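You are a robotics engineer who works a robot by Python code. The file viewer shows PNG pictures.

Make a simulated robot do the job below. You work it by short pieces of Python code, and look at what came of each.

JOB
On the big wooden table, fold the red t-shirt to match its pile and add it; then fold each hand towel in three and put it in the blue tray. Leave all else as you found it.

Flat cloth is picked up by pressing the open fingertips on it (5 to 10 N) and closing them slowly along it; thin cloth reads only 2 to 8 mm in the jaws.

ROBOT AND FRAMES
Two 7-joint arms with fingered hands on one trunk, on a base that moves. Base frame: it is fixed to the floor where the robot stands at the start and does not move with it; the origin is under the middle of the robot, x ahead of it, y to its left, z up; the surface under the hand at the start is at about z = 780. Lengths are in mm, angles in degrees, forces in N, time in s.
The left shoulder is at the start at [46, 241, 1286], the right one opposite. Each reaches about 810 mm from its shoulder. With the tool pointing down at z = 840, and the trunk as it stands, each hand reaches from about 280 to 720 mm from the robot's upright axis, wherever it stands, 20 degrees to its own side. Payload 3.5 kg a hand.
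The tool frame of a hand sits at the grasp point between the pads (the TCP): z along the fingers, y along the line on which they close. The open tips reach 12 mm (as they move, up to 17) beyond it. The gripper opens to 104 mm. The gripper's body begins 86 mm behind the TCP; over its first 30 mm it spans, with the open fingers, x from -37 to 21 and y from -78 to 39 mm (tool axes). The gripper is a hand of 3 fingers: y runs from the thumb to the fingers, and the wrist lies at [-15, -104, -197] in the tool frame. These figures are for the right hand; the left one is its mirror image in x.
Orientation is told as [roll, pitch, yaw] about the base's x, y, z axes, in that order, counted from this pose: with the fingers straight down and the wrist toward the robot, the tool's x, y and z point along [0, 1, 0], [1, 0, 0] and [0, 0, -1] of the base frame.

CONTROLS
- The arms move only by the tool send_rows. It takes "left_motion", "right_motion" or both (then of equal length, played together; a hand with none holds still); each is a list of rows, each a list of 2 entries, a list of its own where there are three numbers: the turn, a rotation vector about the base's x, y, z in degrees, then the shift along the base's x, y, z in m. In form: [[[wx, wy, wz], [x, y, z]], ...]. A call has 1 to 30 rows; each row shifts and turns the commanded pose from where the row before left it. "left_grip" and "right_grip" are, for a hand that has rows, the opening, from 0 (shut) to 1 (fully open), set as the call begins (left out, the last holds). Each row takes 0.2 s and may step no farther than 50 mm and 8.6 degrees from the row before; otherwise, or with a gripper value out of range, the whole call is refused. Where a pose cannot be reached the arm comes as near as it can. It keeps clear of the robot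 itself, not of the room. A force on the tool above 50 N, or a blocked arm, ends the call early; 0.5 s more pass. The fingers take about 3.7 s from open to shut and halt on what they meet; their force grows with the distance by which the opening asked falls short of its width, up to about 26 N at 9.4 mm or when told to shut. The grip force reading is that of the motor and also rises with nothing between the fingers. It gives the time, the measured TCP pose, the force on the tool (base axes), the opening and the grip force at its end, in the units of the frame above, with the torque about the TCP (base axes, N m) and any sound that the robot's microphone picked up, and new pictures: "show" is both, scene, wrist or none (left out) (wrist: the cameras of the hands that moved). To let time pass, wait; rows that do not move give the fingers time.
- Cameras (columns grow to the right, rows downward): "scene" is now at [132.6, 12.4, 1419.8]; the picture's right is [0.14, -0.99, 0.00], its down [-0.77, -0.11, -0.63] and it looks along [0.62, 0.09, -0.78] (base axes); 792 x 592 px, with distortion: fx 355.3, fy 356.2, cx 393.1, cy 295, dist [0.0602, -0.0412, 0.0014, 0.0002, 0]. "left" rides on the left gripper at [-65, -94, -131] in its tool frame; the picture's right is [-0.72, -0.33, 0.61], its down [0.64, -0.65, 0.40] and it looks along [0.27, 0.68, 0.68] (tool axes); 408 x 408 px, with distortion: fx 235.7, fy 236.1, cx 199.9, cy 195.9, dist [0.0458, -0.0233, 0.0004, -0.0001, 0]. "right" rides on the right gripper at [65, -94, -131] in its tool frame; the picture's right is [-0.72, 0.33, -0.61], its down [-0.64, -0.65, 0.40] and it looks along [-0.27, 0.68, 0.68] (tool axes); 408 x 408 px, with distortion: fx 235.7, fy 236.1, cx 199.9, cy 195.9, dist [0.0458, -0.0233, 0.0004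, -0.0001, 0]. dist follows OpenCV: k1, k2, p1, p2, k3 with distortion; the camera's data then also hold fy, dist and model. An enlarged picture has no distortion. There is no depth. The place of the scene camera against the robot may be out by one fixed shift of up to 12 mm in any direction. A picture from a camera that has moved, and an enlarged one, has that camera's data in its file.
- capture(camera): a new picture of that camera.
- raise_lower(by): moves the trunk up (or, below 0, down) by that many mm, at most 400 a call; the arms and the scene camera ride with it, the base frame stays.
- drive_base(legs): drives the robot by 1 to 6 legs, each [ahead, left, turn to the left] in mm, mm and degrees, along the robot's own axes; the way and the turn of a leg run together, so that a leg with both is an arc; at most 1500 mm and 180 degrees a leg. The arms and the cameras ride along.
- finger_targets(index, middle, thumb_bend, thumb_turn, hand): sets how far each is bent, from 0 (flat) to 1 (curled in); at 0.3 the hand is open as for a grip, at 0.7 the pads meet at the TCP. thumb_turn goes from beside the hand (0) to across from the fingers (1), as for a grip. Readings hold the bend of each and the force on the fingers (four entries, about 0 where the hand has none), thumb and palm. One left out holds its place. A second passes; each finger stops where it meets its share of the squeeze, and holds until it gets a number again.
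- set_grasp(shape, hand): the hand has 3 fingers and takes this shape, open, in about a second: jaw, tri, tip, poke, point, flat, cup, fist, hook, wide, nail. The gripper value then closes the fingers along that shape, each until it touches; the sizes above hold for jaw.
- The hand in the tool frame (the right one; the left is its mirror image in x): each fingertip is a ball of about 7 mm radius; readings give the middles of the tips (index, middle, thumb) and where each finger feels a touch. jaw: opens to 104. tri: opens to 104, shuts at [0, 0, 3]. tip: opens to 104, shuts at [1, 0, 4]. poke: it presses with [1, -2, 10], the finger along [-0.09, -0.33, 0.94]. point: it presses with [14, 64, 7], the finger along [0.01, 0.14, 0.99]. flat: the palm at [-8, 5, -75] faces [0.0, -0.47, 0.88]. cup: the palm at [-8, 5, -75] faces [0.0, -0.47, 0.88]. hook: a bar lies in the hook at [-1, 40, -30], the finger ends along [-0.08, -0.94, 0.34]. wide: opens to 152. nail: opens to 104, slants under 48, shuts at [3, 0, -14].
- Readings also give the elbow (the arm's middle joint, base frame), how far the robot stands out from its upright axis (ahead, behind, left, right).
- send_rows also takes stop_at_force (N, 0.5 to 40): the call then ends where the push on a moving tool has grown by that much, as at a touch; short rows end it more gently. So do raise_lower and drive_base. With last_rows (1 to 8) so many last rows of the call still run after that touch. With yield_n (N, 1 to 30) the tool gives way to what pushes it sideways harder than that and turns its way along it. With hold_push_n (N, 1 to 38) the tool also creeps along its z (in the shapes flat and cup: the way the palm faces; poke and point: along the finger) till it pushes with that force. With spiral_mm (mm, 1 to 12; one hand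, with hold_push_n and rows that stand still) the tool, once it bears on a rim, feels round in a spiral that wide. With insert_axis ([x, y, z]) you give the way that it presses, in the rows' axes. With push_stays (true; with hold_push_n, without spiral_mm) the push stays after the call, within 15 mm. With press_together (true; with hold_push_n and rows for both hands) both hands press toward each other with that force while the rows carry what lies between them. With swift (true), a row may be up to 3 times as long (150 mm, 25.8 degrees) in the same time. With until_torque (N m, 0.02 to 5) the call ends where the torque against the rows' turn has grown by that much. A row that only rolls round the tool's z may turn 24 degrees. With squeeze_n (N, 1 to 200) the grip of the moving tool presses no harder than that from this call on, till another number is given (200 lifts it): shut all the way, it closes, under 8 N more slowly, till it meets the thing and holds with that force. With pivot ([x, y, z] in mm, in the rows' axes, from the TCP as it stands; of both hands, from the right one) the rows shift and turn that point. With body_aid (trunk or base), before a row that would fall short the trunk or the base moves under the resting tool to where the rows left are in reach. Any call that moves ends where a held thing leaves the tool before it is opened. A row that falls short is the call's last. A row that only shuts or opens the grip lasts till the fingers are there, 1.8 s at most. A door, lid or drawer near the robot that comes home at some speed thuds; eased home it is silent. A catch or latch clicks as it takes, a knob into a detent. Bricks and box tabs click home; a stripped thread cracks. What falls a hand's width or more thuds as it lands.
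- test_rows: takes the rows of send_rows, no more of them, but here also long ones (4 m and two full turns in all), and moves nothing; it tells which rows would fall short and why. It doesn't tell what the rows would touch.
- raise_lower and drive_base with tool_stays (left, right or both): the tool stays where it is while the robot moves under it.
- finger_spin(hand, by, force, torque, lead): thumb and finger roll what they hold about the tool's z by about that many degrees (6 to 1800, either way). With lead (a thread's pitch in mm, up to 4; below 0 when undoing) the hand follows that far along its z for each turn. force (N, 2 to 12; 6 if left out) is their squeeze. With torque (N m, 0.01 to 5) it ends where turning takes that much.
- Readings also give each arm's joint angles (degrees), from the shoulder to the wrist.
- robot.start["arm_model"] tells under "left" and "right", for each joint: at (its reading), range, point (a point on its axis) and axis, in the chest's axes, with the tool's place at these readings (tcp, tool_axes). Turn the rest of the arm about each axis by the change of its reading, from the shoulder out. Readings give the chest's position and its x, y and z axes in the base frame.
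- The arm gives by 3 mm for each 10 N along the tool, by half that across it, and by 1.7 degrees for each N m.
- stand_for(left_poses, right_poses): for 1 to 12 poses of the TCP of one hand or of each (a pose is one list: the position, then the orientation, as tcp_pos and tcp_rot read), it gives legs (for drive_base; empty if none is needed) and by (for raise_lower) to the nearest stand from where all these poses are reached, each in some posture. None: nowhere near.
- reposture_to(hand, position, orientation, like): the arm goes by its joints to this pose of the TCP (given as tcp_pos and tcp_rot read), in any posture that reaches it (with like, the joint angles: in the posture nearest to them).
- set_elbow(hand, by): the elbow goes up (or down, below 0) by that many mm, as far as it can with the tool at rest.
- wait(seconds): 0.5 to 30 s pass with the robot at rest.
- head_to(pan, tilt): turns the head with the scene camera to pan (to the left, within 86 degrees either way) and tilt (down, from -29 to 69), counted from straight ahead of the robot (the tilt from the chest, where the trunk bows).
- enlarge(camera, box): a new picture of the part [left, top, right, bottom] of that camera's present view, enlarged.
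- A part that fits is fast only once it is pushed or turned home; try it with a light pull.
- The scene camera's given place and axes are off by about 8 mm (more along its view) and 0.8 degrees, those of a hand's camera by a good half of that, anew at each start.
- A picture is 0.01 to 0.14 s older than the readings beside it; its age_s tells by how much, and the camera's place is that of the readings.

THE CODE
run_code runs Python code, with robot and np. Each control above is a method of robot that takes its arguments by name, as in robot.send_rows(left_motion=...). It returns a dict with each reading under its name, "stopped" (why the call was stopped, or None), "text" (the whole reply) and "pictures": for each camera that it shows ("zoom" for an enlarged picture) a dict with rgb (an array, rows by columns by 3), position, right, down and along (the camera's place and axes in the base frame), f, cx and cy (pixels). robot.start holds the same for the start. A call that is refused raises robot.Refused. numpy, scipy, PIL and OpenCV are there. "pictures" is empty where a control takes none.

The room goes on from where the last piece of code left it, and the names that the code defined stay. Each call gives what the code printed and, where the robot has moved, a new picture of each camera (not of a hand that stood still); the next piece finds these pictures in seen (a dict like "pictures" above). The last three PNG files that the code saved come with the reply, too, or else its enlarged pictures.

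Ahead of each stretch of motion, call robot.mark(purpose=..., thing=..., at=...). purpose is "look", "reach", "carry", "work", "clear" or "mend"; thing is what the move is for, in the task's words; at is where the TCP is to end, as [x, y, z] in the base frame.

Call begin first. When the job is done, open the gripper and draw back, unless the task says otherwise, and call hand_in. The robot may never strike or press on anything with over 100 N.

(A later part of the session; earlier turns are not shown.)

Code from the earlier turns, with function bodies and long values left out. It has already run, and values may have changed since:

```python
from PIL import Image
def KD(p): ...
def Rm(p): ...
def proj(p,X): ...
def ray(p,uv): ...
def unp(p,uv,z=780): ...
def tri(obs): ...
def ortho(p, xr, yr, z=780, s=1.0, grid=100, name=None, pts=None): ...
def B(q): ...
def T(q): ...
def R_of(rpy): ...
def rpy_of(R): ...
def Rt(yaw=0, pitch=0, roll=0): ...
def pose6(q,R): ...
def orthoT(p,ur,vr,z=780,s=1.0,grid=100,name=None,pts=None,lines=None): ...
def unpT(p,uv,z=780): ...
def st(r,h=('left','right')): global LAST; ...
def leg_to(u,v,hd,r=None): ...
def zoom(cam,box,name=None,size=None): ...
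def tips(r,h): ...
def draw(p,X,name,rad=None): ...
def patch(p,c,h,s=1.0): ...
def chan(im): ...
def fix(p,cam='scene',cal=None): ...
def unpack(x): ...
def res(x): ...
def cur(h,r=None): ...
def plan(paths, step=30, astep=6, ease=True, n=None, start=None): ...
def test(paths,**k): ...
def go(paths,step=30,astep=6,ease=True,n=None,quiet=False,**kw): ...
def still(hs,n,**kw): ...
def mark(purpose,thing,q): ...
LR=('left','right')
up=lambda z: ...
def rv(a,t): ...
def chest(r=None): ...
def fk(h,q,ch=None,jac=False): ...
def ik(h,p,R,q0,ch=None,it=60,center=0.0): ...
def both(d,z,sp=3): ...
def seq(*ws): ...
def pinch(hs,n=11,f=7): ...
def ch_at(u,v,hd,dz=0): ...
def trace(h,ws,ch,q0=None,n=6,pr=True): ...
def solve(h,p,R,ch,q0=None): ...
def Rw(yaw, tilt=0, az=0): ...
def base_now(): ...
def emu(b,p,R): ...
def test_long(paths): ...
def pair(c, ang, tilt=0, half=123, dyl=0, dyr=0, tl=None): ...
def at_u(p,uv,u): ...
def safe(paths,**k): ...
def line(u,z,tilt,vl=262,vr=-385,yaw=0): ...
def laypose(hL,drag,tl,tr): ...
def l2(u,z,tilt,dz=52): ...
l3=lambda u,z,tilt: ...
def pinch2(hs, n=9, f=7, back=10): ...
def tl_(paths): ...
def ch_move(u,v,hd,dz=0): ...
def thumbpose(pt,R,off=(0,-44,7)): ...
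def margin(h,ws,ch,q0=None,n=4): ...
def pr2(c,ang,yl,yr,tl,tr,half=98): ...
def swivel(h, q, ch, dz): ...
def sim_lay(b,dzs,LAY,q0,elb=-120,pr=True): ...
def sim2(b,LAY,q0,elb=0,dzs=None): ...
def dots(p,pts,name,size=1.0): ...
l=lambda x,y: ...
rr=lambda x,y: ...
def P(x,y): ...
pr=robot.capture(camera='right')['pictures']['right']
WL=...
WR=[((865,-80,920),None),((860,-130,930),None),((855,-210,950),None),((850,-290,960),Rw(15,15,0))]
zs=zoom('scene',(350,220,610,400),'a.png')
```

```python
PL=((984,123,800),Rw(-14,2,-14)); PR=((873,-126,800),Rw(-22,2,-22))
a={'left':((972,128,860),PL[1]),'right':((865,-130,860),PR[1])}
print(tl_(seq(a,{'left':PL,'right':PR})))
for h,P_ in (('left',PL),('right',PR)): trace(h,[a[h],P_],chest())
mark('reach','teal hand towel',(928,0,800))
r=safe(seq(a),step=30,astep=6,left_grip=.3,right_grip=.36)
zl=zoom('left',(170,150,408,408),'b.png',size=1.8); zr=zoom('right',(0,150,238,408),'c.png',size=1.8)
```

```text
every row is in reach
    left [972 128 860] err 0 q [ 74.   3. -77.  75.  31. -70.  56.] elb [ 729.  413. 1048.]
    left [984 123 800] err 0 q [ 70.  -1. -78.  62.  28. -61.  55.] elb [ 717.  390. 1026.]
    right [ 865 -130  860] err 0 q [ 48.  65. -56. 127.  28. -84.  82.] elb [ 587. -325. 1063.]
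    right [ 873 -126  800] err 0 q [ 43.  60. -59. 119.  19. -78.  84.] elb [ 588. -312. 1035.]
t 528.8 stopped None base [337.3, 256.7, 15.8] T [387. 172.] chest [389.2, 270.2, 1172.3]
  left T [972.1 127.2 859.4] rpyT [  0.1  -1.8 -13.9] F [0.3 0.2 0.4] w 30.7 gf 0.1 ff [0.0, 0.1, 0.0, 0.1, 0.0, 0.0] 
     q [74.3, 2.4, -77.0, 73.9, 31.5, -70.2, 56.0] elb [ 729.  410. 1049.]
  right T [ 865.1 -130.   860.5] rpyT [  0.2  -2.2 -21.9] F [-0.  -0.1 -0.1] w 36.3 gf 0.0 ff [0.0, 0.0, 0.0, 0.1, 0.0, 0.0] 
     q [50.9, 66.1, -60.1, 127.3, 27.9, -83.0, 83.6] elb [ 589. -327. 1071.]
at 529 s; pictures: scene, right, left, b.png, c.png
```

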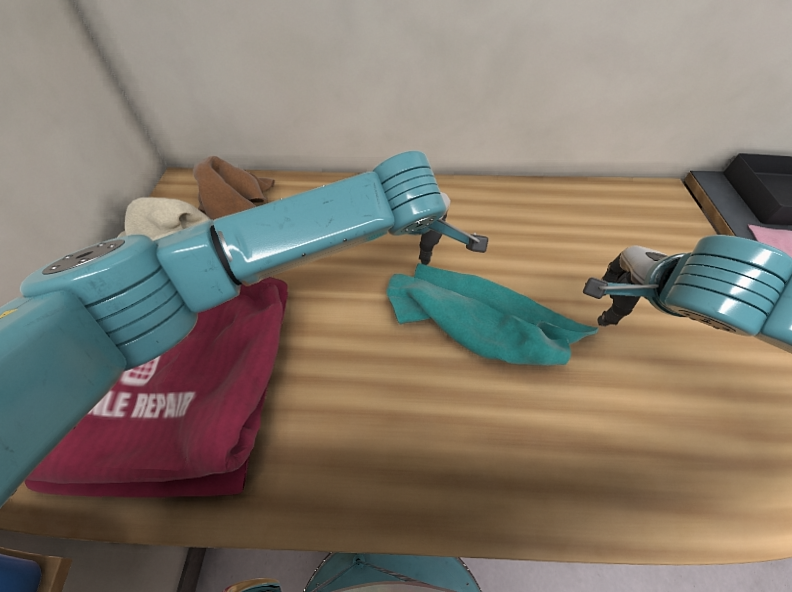

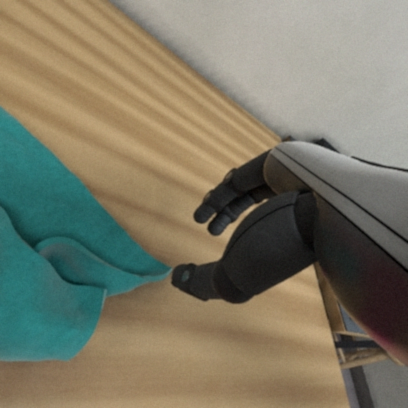

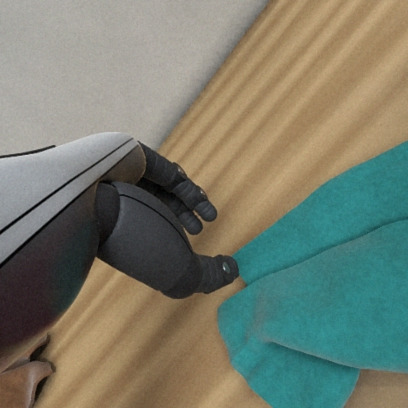

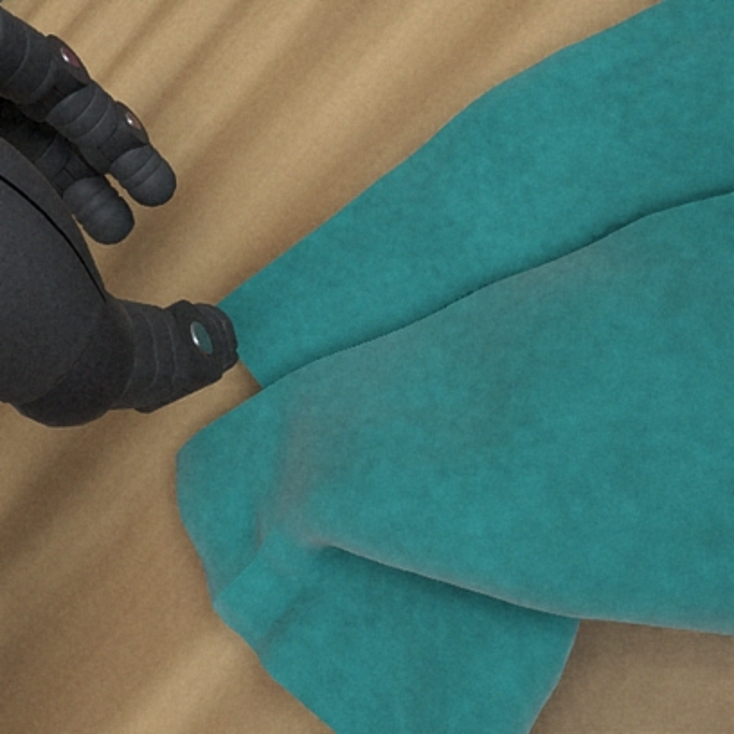

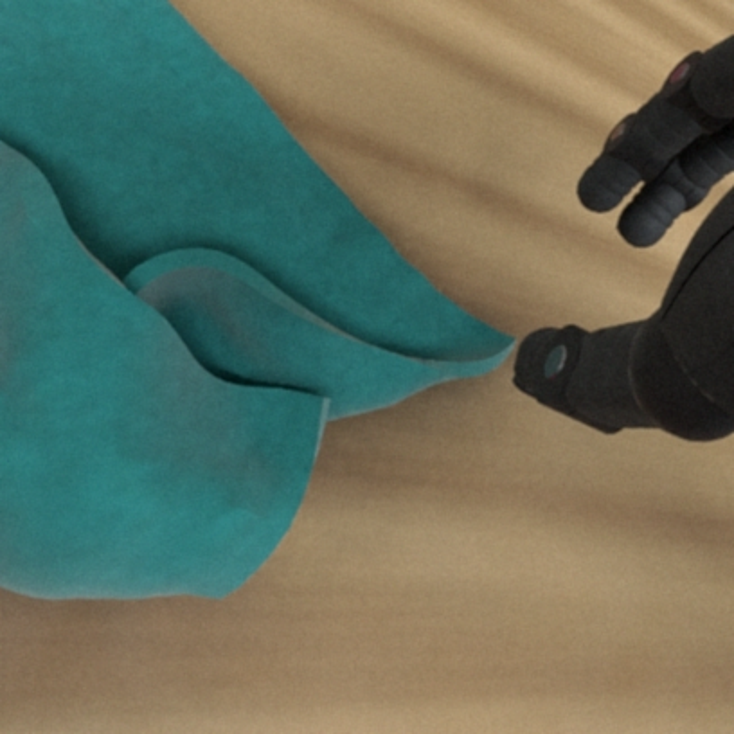

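```python
S_=fix(zs); L_=fix(zl,'left'); R_=fix(zr,'right'); k=1.8
for nm,obs in [('C3',[(S_,(757,350)),(R_,P(514,342))]),('C4',[(S_,(666,381)),(R_,P(329,399))]),('C4b',[(S_,(660,458)),(R_,P(224,597))]),('loop',[(S_,(585,326)),(R_,P(190,249))]),('pleat',[(S_,(198,193)),(L_,P(262,390))])]:
    X,e=tri(obs); print(nm,np.round(T(X)),e)
o1=orthoT(L_,(920,1030),(60,180),z=785,s=4,grid=20); o2=orthoT(R_,(800,910),(-180,-60),z=790,s=4,grid=20)
o3=orthoT(S_,(920,1030),(60,180),z=785,s=4,grid=20); o4=orthoT(S_,(800,910),(-180,-60),z=790,s=4,grid=20)
Image.fromarray(np.vstack([np.hstack([o1,o2]),np.hstack([o3,o4])])).save('o.png')
```

```text
C3 [ 870. -154.  784.] [array([ 0.9, -0.1]), array([-0.7, -0.2])]
C4 [838. -89. 805.] [array([1.1, 0.5]), array([-0.8, -0.8])]
C4b [797. -77. 802.] [array([1.6, 0.6]), array([-1.6, -1.1])]
loop [860. -47. 821.] [array([-0.2, -0.4]), array([0.1, 0.5])]
pleat [967. 147. 788.] [array([-0.3, -0.4]), array([0.6, 0.1])]
at 529 s; pictures: o.png
```

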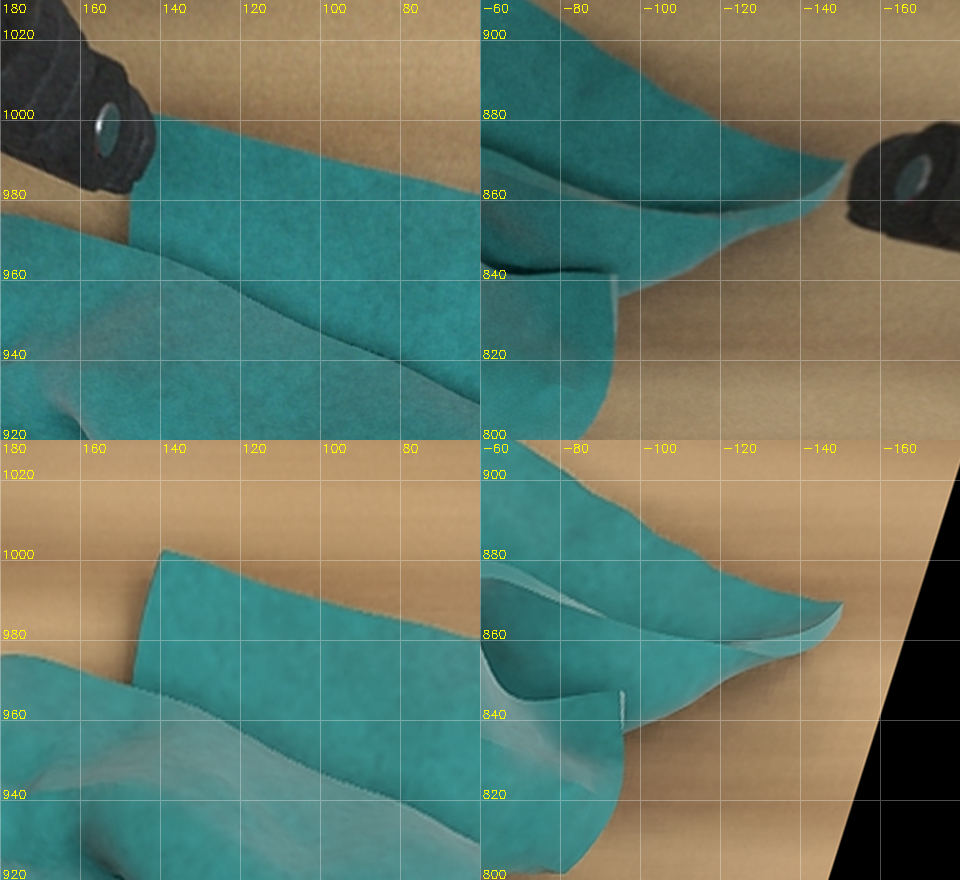

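```python
PL=((989,119,798),Rw(-14,0,-14)); PR=((864,-127,798),Rw(-20,0,-22))
r=safe(seq({'left':((990,120,825),PL[1]),'right':((865,-127,825),PR[1])},{'left':PL,'right':PR}),step=16,astep=4)
r=pinch2(LR,n=8,f=7,back=4)
pl,pr_=cur('left')[0],cur('right')[0]; print(np.linalg.norm(pl-pr_))
mark('work','teal hand towel',(950,60,1130))
r=safe({'left':[(pl+[0,2,70],None)],'right':[(pr_+[3,-3,70],None)]},step=20)
zs=zoom('scene',(350,180,650,400),'a.png')
```

```text
t 530.5 stopped None base [337.3, 256.7, 15.8] T [387. 172.] chest [389.2, 270.2, 1172.2]
  left T [989.3 119.3 798.7] rpyT [ -0.3  -0.1 -13.8] F [0.7 0.3 0.7] w 30.7 gf 0.1 ff [0.0, 0.1, 0.1, 0.0, 0.0, 0.0] 
     q [75.2, -3.2, -86.6, 56.9, 37.0, -56.8, 56.5] elb [ 727.  380. 1050.]
  right T [ 863.5 -126.9  797.3] rpyT [  0.    0.1 -20.3] F [0.3 0.  0.3] w 36.3 gf 0.0 ff [0.0, 0.0, 0.0, 0.0, 0.0, 0.0] 
     q [45.7, 62.8, -63.5, 119.9, 22.4, -75.4, 83.8] elb [ 588. -318. 1048.]
t 531.7 stopped None base [337.3, 256.7, 15.8] T [387. 172.] chest [388.0, 270.2, 1172.5]
t 535.3 stopped None base [337.4, 256.7, 15.8] T [387. 172.] chest [388.7, 270.2, 1172.2]
  left T [986.3 119.2 793.3] rpyT [ -0.4  -0.4 -14. ] F [2.  0.2 6.6] w 0.0 gf 26.1 ff [0.1, 0.0, 0.0, 0.1, 0.0, 0.0] 
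     q [74.3, -3.0, -86.6, 57.4, 35.9, -56.4, 57.1] elb [ 726.  381. 1046.]
  right T [ 862.  -125.5  792.6] rpyT [  0.1  -0.3 -20.2] F [ 2.2 -0.8  7. ] w 0.0 gf 26.6 ff [0.1, 2.8, 0.0, 0.1, 0.0, 0.1] 
     q [44.7, 62.4, -63.6, 119.7, 21.0, -75.1, 84.4] elb [ 586. -317. 1045.]
[[[-5.5, -1.7, 2.9], [10.6, 0.8, 5.1], [-2.2, -9.0, 2.6]], [[5.8, 3.6, 5.4], [-14.3, 2.4, 5.2], [-0.2, -12.5, 4.3]]]
274.4366411396262
t 537.5 stopped None base [337.3, 256.7, 15.8] T [387. 172.] chest [389.3, 270.1, 1172.2]
  left T [985.3 121.8 859.4] rpyT [ -0.3  -0.1 -13.9] F [-0.1  0.2 -0.2] w 0.0 gf 26.1 ff [0.1, 0.1, 0.1, 0.1, 0.0, 0.0] 
     q [79.5, 0.1, -82.4, 66.6, 39.3, -65.6, 56.2] elb [ 737.  398. 1072.]
  right T [ 863.5 -128.5  858. ] rpyT [  0.    0.1 -20.3] F [-1.2  0.3 -1. ] w 0.0 gf 25.6 ff [0.1, 0.0, 0.0, 0.0, 0.0, 0.1] 
     q [50.1, 65.8, -58.3, 126.2, 30.8, -82.2, 80.4] elb [ 589. -327. 1069.]
  !! left off by 4.1 []
  !! right off by 4.8 []
at 538 s; pictures: scene, right, left, a.png
```

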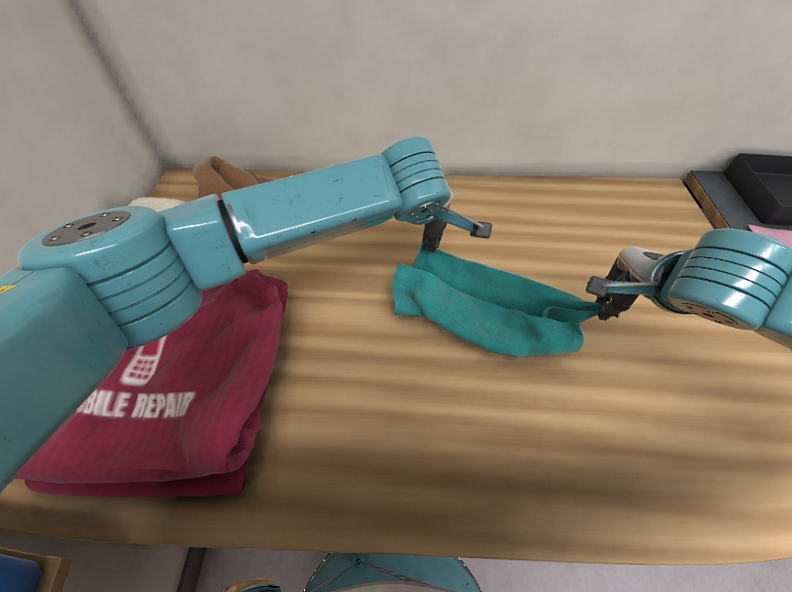

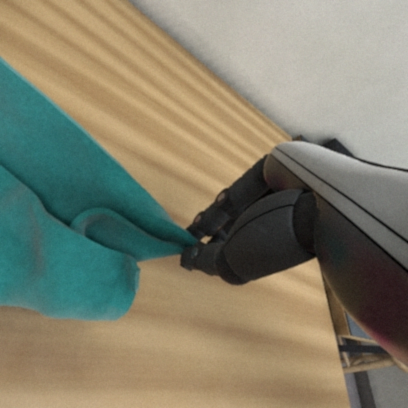

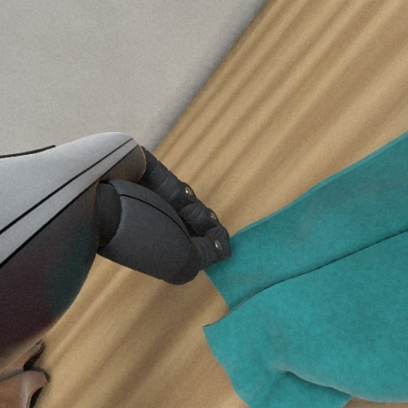

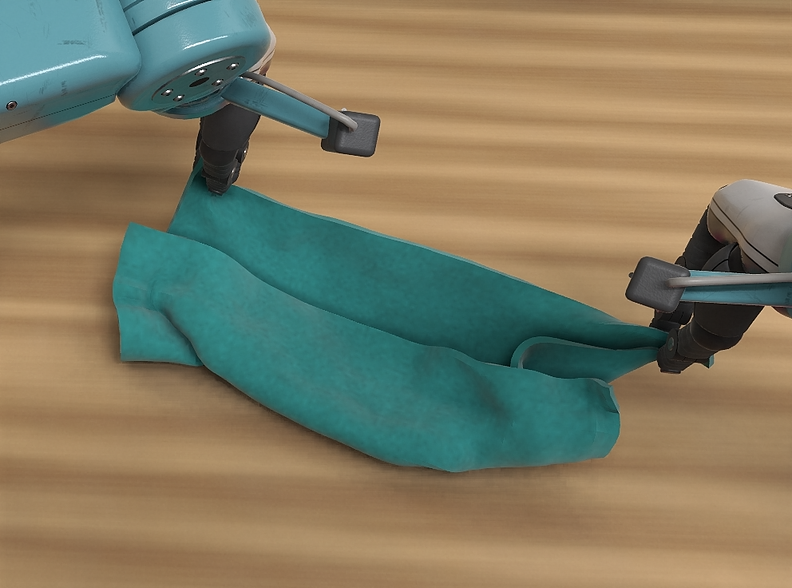

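```python
H=140
w1=pr2((925,40,970),-14,-12,-8,8,8,H); w2=pr2((915,110,1090),0,-8,12,22,22,H)
print(tl_(seq(w1,w2)))
r=safe(seq(w1,w2),step=26,astep=5)
r=st(robot.raise_lower(by=80))
zs=zoom('scene',(230,60,650,420),'a.png')
```

```text
every row is in reach
t 540.7 stopped None base [337.3, 256.7, 15.8] T [387. 172.] chest [389.1, 270.1, 1172.6]
  left T [ 914.3  250.2 1089.6] rpyT [  3.1 -21.6  -8.7] F [-0.2 -0.1 -0.7] w 0.0 gf 26.0 ff [0.1, 0.1, 0.0, 0.1, 0.0, 0.0] 
     q [95.4, 29.3, -72.7, 122.1, 37.3, -93.5, 71.4] elb [ 722.  550. 1161.]
  right T [ 914.7  -30.3 1089.9] rpyT [ -5.1 -21.5  13. ] F [ 0.6 -0.6 -1.1] w 0.0 gf 26.3 ff [0.1, 0.0, 0.0, 0.1, 0.0, 0.0] 
     q [76.2, 57.3, -48.2, 132.7, 44.3, -84.5, 51.3] elb [ 654. -302. 1117.]
t 542.5 stopped None base [337.4, 256.7, 15.8] T [387. 172.] chest [368.3, 264.2, 1251.8]
  left T [ 915.7  250.4 1168.3] rpyT [  3.  -21.6  -8.3] F [-0.3 -0.3 -0.6] w 0.0 gf 25.8 ff [0.0, 0.0, 0.0, 0.1, 0.0, 0.1] 
     q [71.3, 18.5, -50.0, 117.3, 22.2, -101.3, 49.3] elb [ 701.  499. 1147.]
  right T [ 915.8  -30.5 1169.1] rpyT [ -4.9 -21.6  12.9] F [ 0.  -0.3 -0.9] w 0.0 gf 26.2 ff [0.0, 0.0, 0.0, 0.1, 0.0, 0.0] 
     q [61.8, 47.4, -34.3, 127.7, 39.3, -89.6, 40.5] elb [ 650. -270. 1150.]
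at 543 s; pictures: scene, right, left, a.png
```

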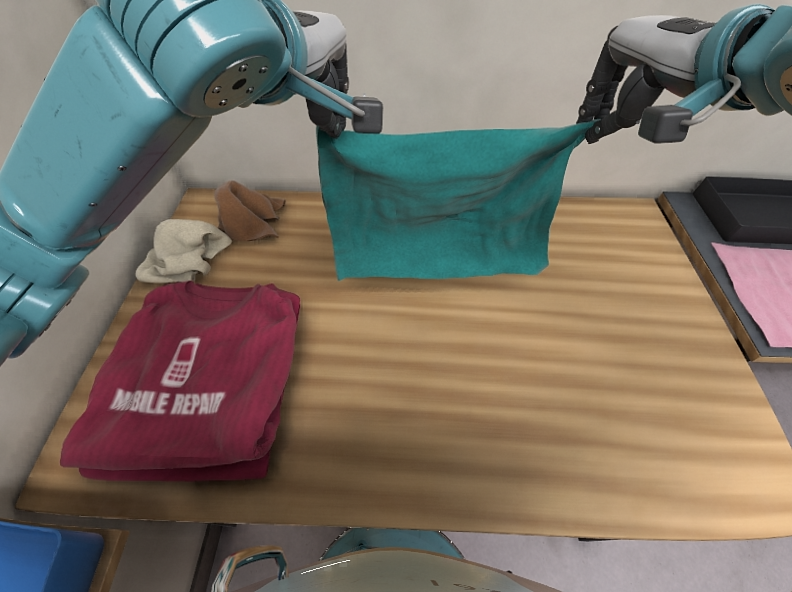

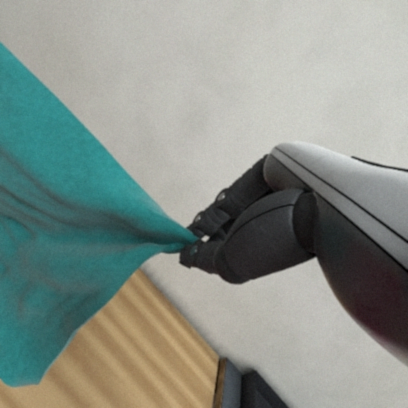

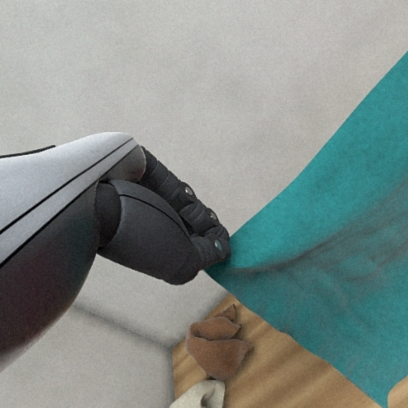

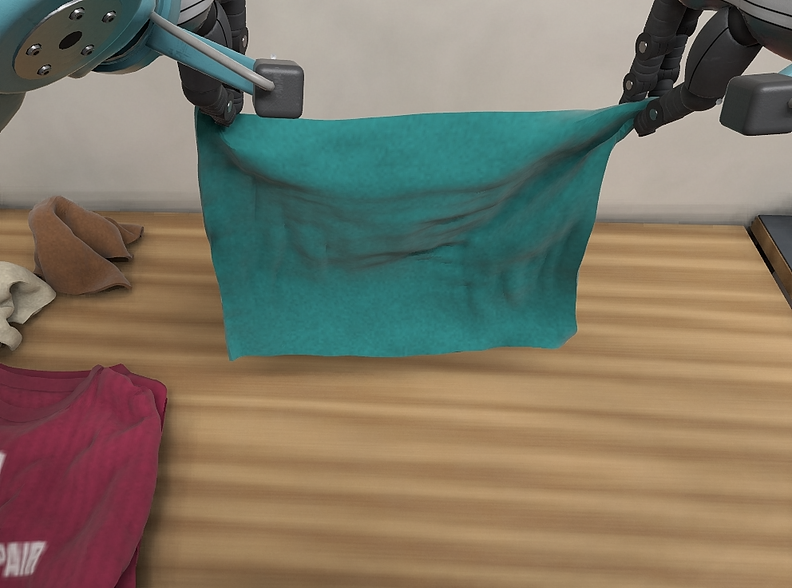

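```python
zr=zoom('right',(0,200,210,408),'b.png',size=1.8); zl=zoom('left',(180,200,408,408),'c.png',size=1.8)
S_=fix(zs); R_=fix(seen['right'],'right'); L_=fix(seen['left'],'left')
X,e=tri([(S_,(577,332)),(R_,(40,383))]); print(T(X),e)
X,e=tri([(S_,(561,347)),(R_,(8,385))]); print(T(X),e)
for uv in [(231,360),(400,354),(561,347),(577,332),(196,110),(400,114),(655,100)]: print(uv,np.round(at_u(S_,uv,912)))
```

```text
[884.26801434 -45.85552107 975.5       ] [array([-0.8, -0.5]), array([0. , 1.1])]
[868.64975249 -27.16113965 974.6       ] [array([-2.5, -1.7]), array([-0.2,  3.6])]
(231, 360) [[912. 279. 885.]]
(400, 354) [[912. 102. 902.]]
(561, 347) [[912. -57. 919.]]
(577, 332) [[912. -65. 943.]]
(196, 110) [[ 912.  269. 1162.]]
(400, 114) [[ 912.  132. 1162.]]
(655, 100) [[ 912.  -32. 1174.]]
at 544 s; pictures: b.png, c.png
```

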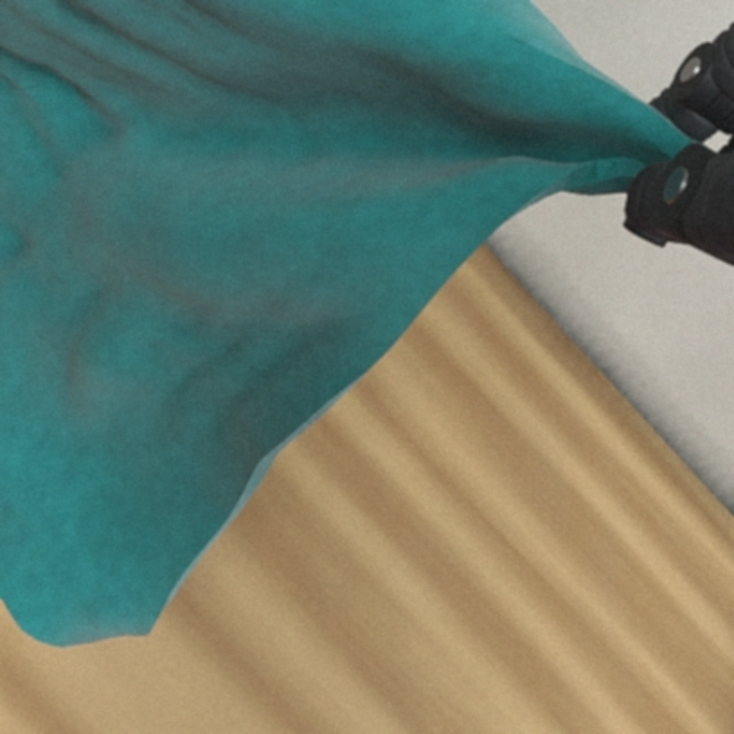

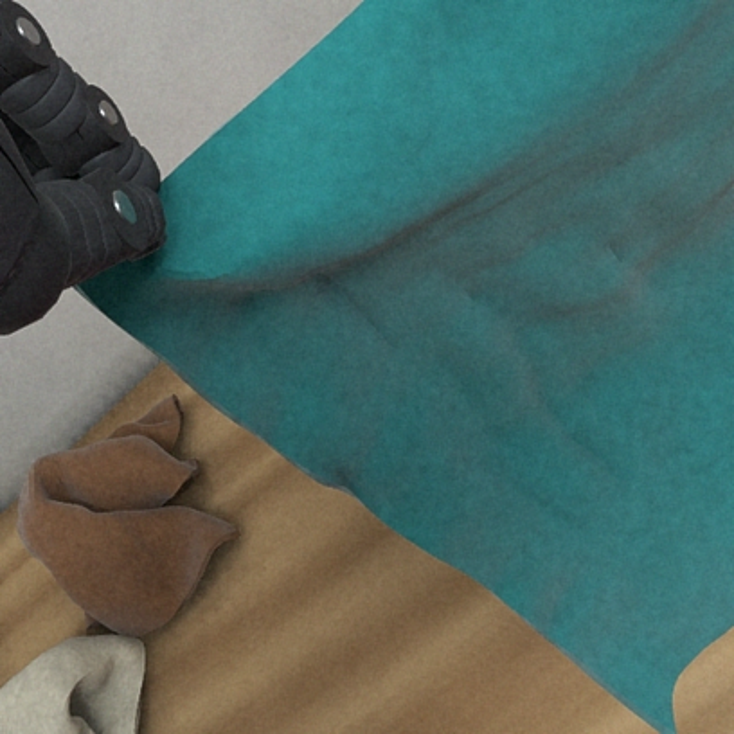

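```python
X,e=tri([(S_,(231,360)),(fix(zl,'left'),(672/1.8,738/1.8))]); print(T(X),e)
H=140.5
LAY=[pr2((790,110,1060),0,-10,10,4,4,H),pr2((738,110,985),0,-10,10,0,0,H),pr2((830,110,925),0,-8,8,8,8,H),pr2((915,110,852),0,-4,6,16,16,H),pr2((950,110,810),0,0,4,20,20,H)]
print(tl_(seq(*LAY)))
for h in LR: trace(h,[w[h] for w in LAY],chest())
```

```text
[874.18482613 268.80362677 935.1       ] [array([-0.5, -0.1]), array([ 0.8, -0.4])]
right hand would fall short: row 1, 2, 3 (row 1: joint 4 at its end (1 is at the shoulder); short by 17.0 mm and 2.0 degrees; anot
    left [ 790.  250. 1060.] err 0 q [  62.   24.  -58.  134.   33. -112.   64.] elb [ 672.  524. 1107.]
    left [738. 250. 985.] err 0 q [  57.   29.  -72.  140.   27. -107.   74.] elb [ 647.  546. 1086.]
    left [830. 250. 925.] err 0 q [ 55.  30. -77. 121.  13. -86.  71.] elb [ 636.  550. 1076.]
    left [915. 250. 852.] err 0 q [ 48.  23. -76.  96.  -3. -67.  73.] elb [ 627.  516. 1045.]
    left [950. 250. 810.] err 0 q [ 43.  17. -71.  80. -15. -57.  78.] elb [ 617.  481. 1022.]
    right [ 790.  -30. 1060.] err 9 q [ 57.  61. -47. 143.  50. -91.  60.] elb [ 601. -314. 1163.]
    right [738. -30. 985.] err 30 q [ 68.  68. -78. 143.  45. -77.  69.] elb [ 587. -330. 1191.]
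    right [830. -30. 925.] err 0 q [ 54.  62. -77. 131.  17. -69.  73.] elb [ 590. -314. 1144.]
    right [915. -30. 852.] err 0 q [ 46.  50. -73. 107.   1. -54.  76.] elb [ 603. -273. 1090.]
    right [950. -30. 810.] err 0 q [ 39.  42. -68.  92. -10. -46.  78.] elb [ 601. -241. 1054.]
at 544 s; pictures: scene
```

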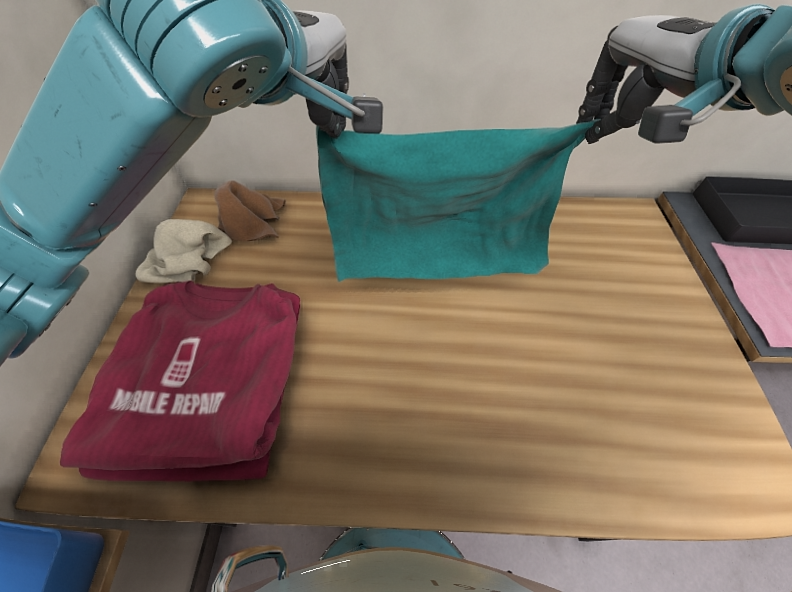

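```python
LAY=[pr2((835,125,1080),0,-10,8,8,6,H),pr2((778,130,1000),0,-10,6,0,-4,H),pr2((860,130,925),0,-8,6,8,8,H),pr2((935,130,852),0,-4,6,16,16,H),pr2((968,130,810),0,0,4,20,20,H)]
print(tl_(seq(*LAY)))
mark('work','teal hand towel',(968,130,810))
r=safe(seq(*LAY),step=24,astep=4)
zs=zoom('scene',(280,230,580,440),'a.png')
orthoT(fix(zs),(680,1030),(-80,340),z=785,s=2,grid=50,name='o.png')
```

```text
every row is in reach
t 548.7 stopped None base [337.3, 256.7, 15.8] T [387. 172.] chest [367.7, 264.2, 1251.9]
  left T [967.2 270.3 811.8] rpyT [  0.5 -19.7  -0.7] F [-0.3  0.4 -0.2] w 0.0 gf 26.0 ff [0.1, 0.1, 0.0, 0.1, 0.1, 0.0] 
     q [39.8, 15.7, -61.3, 77.4, -14.2, -52.1, 68.3] elb [ 605.  479. 1013.]
  right T [967.2 -10.1 810.6] rpyT [ -1.4 -19.7   4.4] F [ 0.4 -0.1 -0.3] w 0.0 gf 26.4 ff [0.1, 0.0, 0.0, 0.1, 0.0, 0.0] 
     q [30.7, 31.4, -49.5, 87.5, -8.2, -44.3, 60.0] elb [ 586. -200. 1015.]
at 549 s; pictures: scene, right, left, a.png, o.png
```

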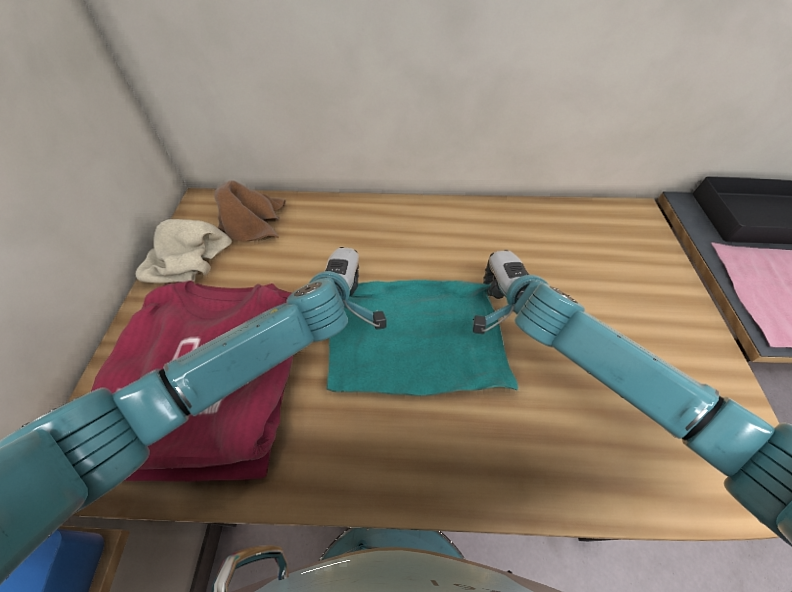

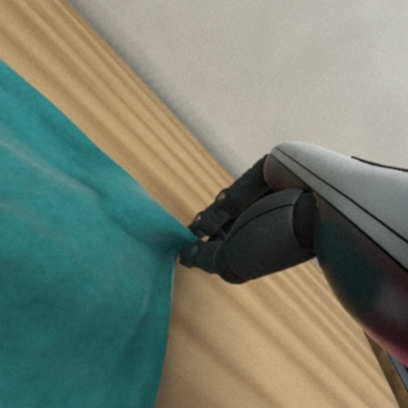

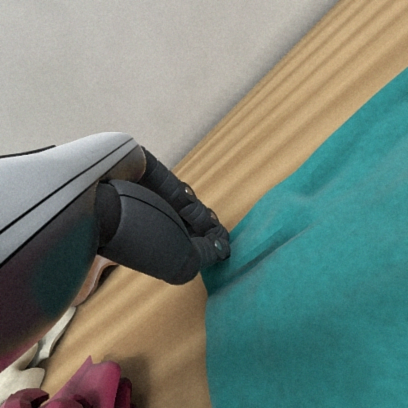

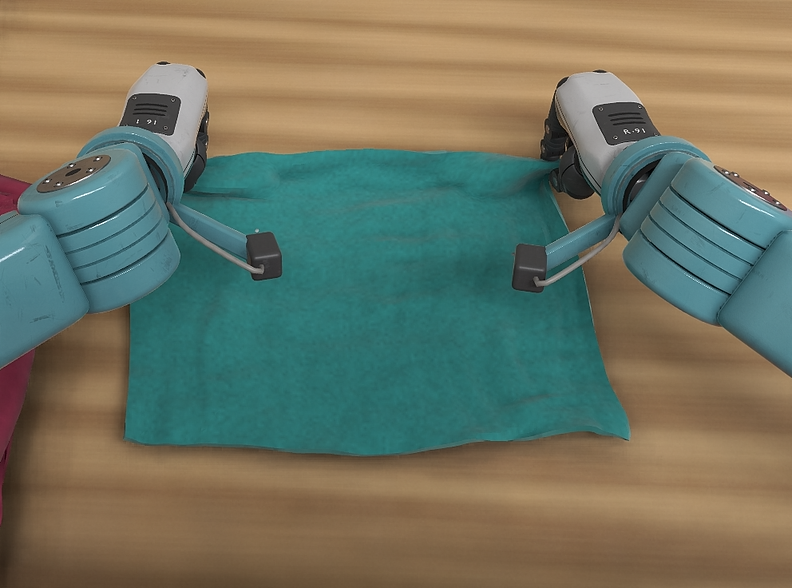

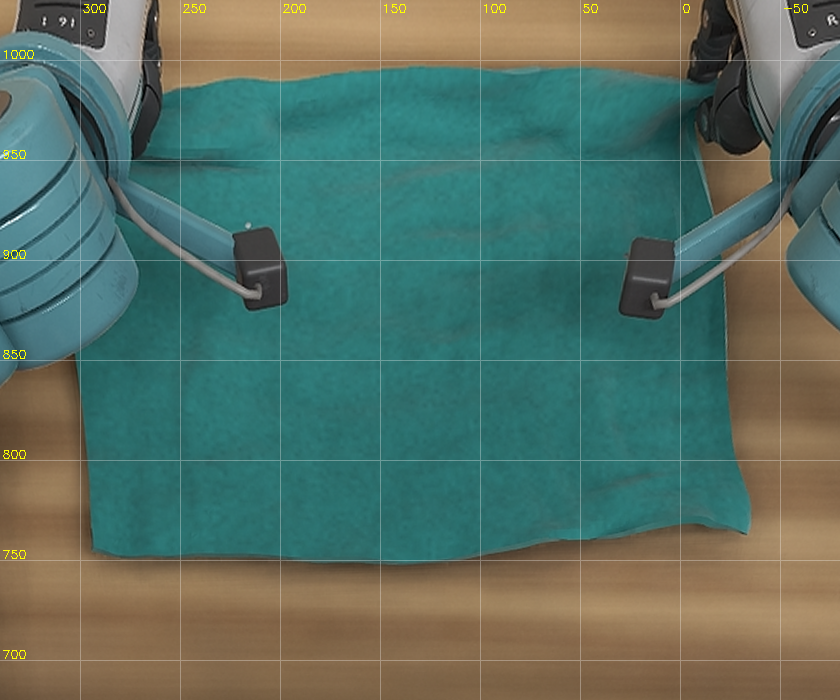

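```python
def Rv(yaw,lean_u=0,lean_v=0):
    t=np.hypot(lean_u,lean_v); return Rw(yaw,t,np.degrees(np.arctan2(lean_v,lean_u)))
FL=[((868,292,850),Rv(-86,6)),((868,292,797),Rv(-86,6)),((872,250,880),Rv(-86,8,-5)),((878,170,895),Rv(-86,10,-15)),((885,85,815),Rv(-86,12,-25))]
FR=[((882,-12,850),Rv(94,6)),((882,-12,797),Rv(94,6)),((880,30,880),Rv(94,8,5)),((876,110,900),Rv(94,10,15)),((872,195,825),Rv(94,12,25)),((872,190,800),Rv(94,6,0))]
print(tl_({'left':FL})); print(tl_({'right':FR})); trace('left',FL,chest()); trace('right',FR,chest())
```

```text
every row is in reach
every row is in reach
    left [868 292 850] err 0 q [ 75.  35. -98.  83. 104. -38. -56.] elb [ 667.  574. 1156.]
    left [868 292 797] err 0 q [ 65.  32. -90.  74. 101. -39. -64.] elb [ 657.  556. 1111.]
    left [872 250 880] err 0 q [ 68.  34. -84.  86.  95. -43. -52.] elb [ 661.  566. 1129.]
    left [878 170 895] err 0 q [ 62.  25. -77.  82.  94. -39. -55.] elb [ 666.  526. 1099.]
    left [885  85 815] err 0 q [ 47.   4. -61.  52. 103. -39. -89.] elb [ 641.  418. 1034.]
    right [882 -12 850] err 0 q [ 72.  46. -92.  80. 113. -48. -77.] elb [ 666. -255. 1156.]
    right [882 -12 797] err 0 q [ 61.  41. -84.  71. 109. -49. -83.] elb [ 661. -235. 1115.]
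    right [880  30 880] err 0 q [ 64.  45. -77.  86. 104. -51. -71.] elb [ 657. -253. 1134.]
    right [876 110 900] err 0 q [ 59.  39. -70.  88. 103. -46. -69.] elb [ 662. -227. 1107.]
    right [872 195 825] err 0 q [ 44.  22. -60.  70. 105. -43. -91.] elb [ 645. -147. 1034.]
    right [872 190 800] err 0 q [ 56.  15. -73.  66.  80. -51. -57.] elb [ 686. -109. 1068.]
at 549 s; pictures: scene
```

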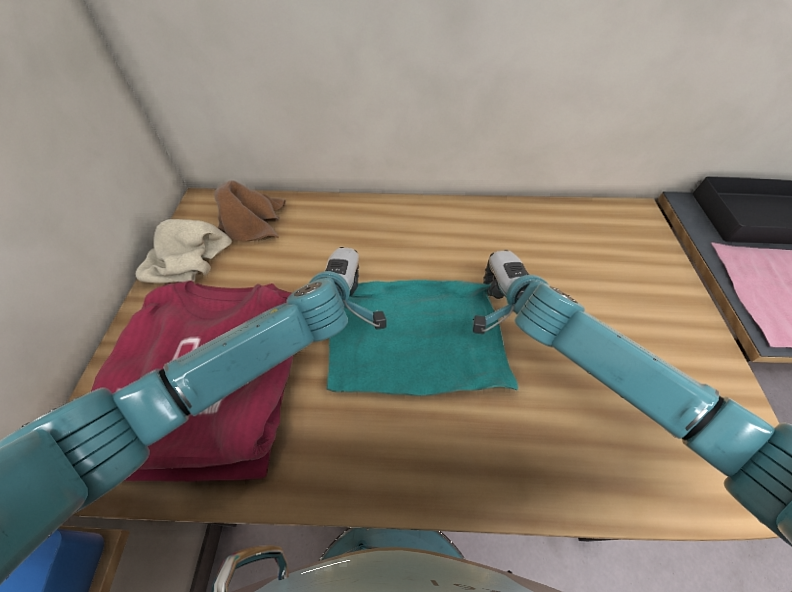

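```python
mark('clear','teal hand towel',(940,130,870))
r=still(LR,4,left_grip=.4,right_grip=.4)
a={'left':((964,274,850),Rv(-8,16)),'right':((964,-14,850),Rv(12,16))}
b={'left':((868,292,850),Rv(-86,6)),'right':((882,-14,850),Rv(94,6))}
mark('reach','teal hand towel',(875,140,800))
r=safe(seq(a,b),step=25,astep=7.5)
zs=zoom('scene',(280,230,580,440),'a.png')
o1=orthoT(fix(zs),(700,1030),(-80,340),z=785,s=2,grid=50,name='o.png')
```

```text
t 550.4 stopped None base [337.3, 256.7, 15.8] T [387. 172.] chest [367.6, 264.1, 1251.9]
  left T [967.  270.3 811.5] rpyT [  0.5 -19.7  -0.7] F [-0.4  0.5  0.5] w 41.9 gf 0.2 ff [0.0, 0.0, 0.1, 0.0, 0.0, 0.0] 
     q [39.8, 15.7, -61.3, 77.4, -14.3, -52.1, 68.3] elb [ 605.  479. 1013.]
  right T [967.  -10.4 810.9] rpyT [ -1.5 -19.8   4.4] F [ 0.4 -0.2 -0.7] w 42.5 gf 0.2 ff [0.0, 0.0, 0.1, 0.0, 0.1, 0.0] 
     q [30.7, 31.5, -49.5, 87.6, -8.3, -44.4, 60.0] elb [ 585. -201. 1015.]
t 553.8 stopped None base [337.3, 256.7, 15.8] T [387. 172.] chest [367.6, 264.1, 1251.7]
  left T [867.5 292.3 850.6] rpyT [  6.1  -0.9 -86. ] F [ 0.8  0.4 -0.2] w 41.9 gf 0.2 ff [0.0, 0.1, 0.1, 0.1, 0.0, 0.1] 
     q [71.0, 35.9, -91.8, 83.4, 99.4, -41.1, -55.8] elb [ 659.  577. 1141.]
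  right T [882.  -14.2 850. ] rpyT [-6.2  0.3 94.4] F [-0.3  0.5  0. ] w 42.5 gf 0.0 ff [0.1, 0.0, 0.0, 0.0, 0.0, 0.0] 
     q [65.5, 46.0, -82.1, 79.6, 107.1, -52.1, -76.1] elb [ 658. -256. 1139.]
at 554 s; pictures: scene, right, left, a.png, o.png
```

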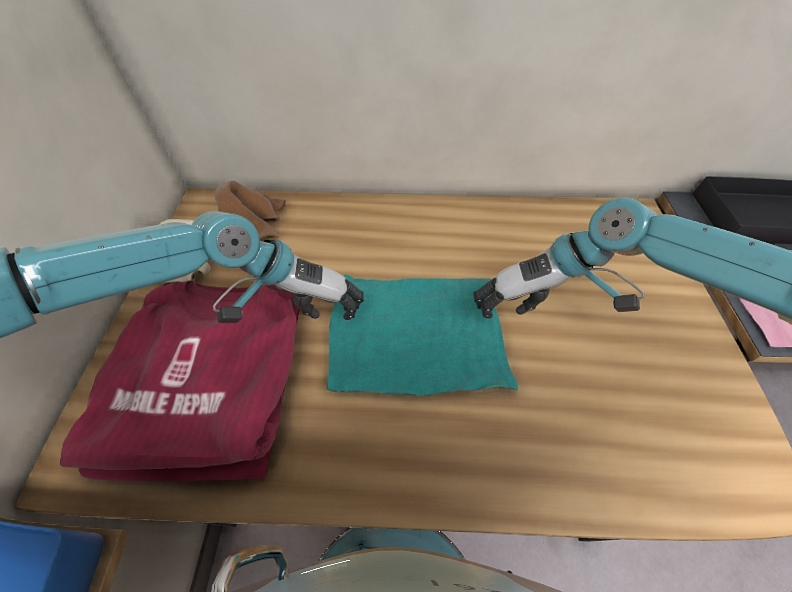

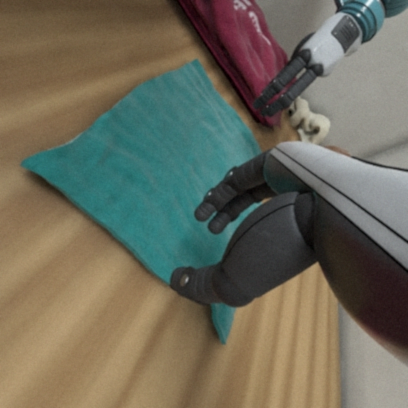

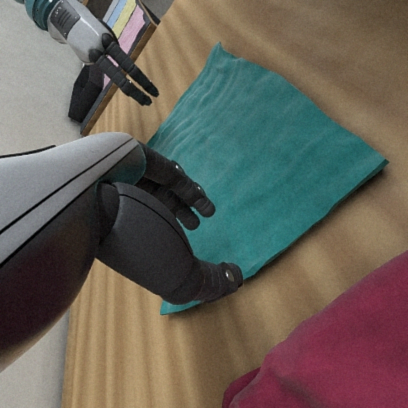

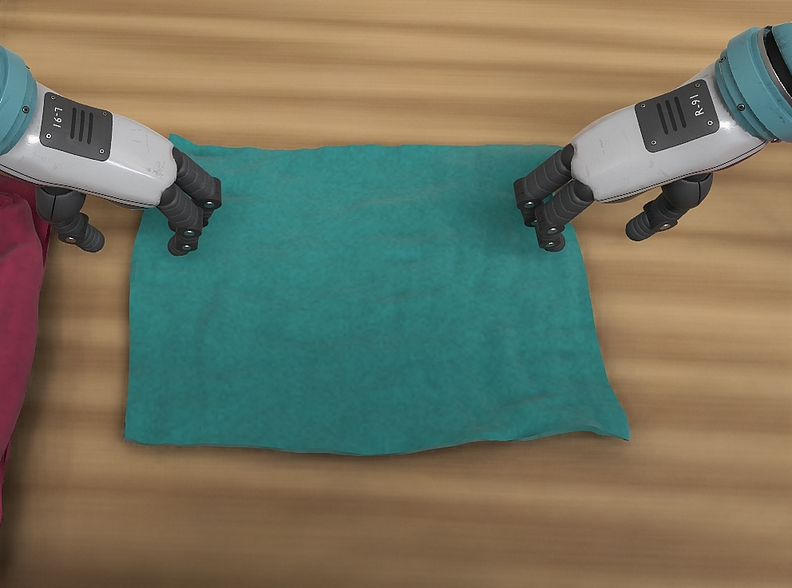

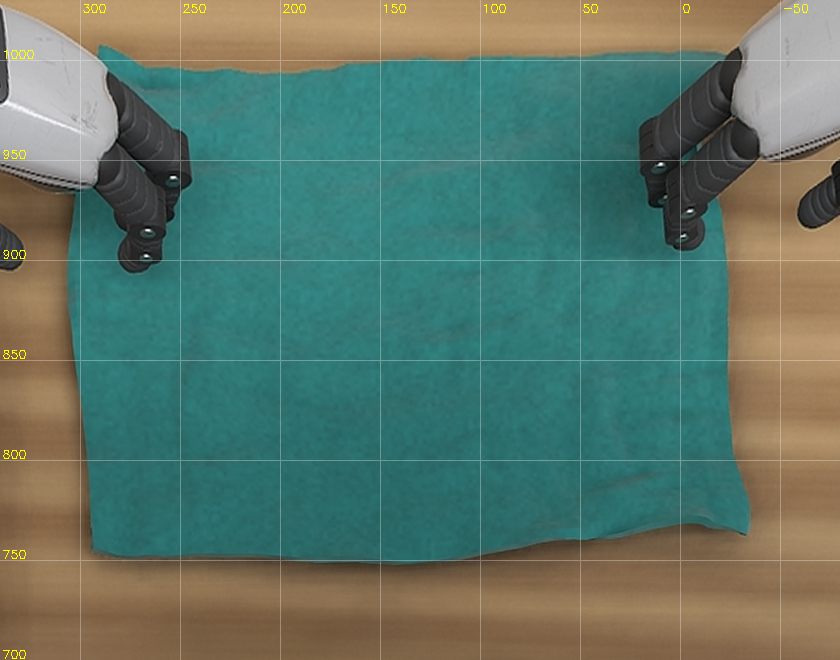

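```python
r=safe({'left':[((873,297,798),Rv(-88,3))],'right':[((883,-15,798),Rv(92,3))]},step=18,astep=4)
r=pinch2(LR,n=9,f=7,back=-10)
pl,pr_=cur('left')[0],cur('right')[0]
mark('work','teal hand towel',(880,95,815))
r=safe({'left':[((874,pl[1]-12,845),Rv(-88,5,0)),((876,222,885),Rv(-88,8,-8))]},step=18,astep=4)
zs=zoom('scene',(280,230,580,440),'a.png')
```

```text
t 555.2 stopped None base [337.3, 256.7, 15.8] T [387. 172.] chest [367.5, 264.2, 1252.4]
  left T [873.1 296.9 797.8] rpyT [  3.    0.1 -87.7] F [0.  0.2 0.4] w 41.9 gf 0.0 ff [0.0, 0.0, 0.1, 0.1, 0.1, 0.1] 
     q [64.8, 29.2, -88.7, 68.0, 105.2, -45.0, -69.0] elb [ 662.  545. 1110.]
  right T [882.7 -14.3 798. ] rpyT [-2.7  0.2 91.5] F [ 0.1  0.2 -0.1] w 42.5 gf 0.1 ff [0.0, 0.0, 0.0, 0.1, 0.0, 0.1] 
     q [61.5, 40.0, -82.9, 67.8, 110.5, -51.0, -81.2] elb [ 664. -231. 1115.]
t 556.2 stopped None base [337.3, 256.7, 15.8] T [387. 172.] chest [366.3, 263.8, 1252.6]
t 558.5 stopped None base [337.3, 256.7, 15.8] T [387. 172.] chest [366.4, 263.6, 1252.5]
  left T [874.3 284.2 795.5] rpyT [  2.9  -0.4 -87.7] F [-0.2 -3.6  5.4] w 0.0 gf 26.1 ff [0.0, 0.0, 0.0, 0.0, 0.0, 0.0] 
     q [64.3, 27.1, -88.2, 66.1, 105.1, -45.0, -69.1] elb [ 666.  535. 1106.]
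  right T [882.7  -3.4 793.9] rpyT [-2.9 -0.2 91.5] F [-0.6  1.4  8.5] w 0.0 gf 8.7 ff [0.1, 0.0, 0.1, 0.0, 0.0, 0.1] 
     q [60.9, 38.4, -82.6, 67.0, 110.0, -50.3, -80.9] elb [ 667. -223. 1110.]
[[[-5.9, 8.9, 4.3], [11.1, 6.7, 4.5], [0.4, -8.6, 2.0]], [[6.0, 13.8, 4.7], [-11.8, 9.8, 5.5], [-1.2, -6.9, 4.0]]]
t 562.0 stopped None base [337.3, 256.7, 15.8] T [387. 172.] chest [366.8, 264.2, 1252.6]
  left T [876.  225.2 880.8] rpyT [  7.6  -7.8 -88.7] F [-0.3  0.5 -0.3] w 0.0 gf 25.3 ff [0.0, 0.1, 0.1, 0.0, 0.0, 0.0] 
     q [69.8, 29.7, -87.0, 81.5, 101.4, -40.5, -57.4] elb [ 673.  548. 1133.]
  !! left off by 5.3 []
at 562 s; pictures: scene, right, left, a.png
```

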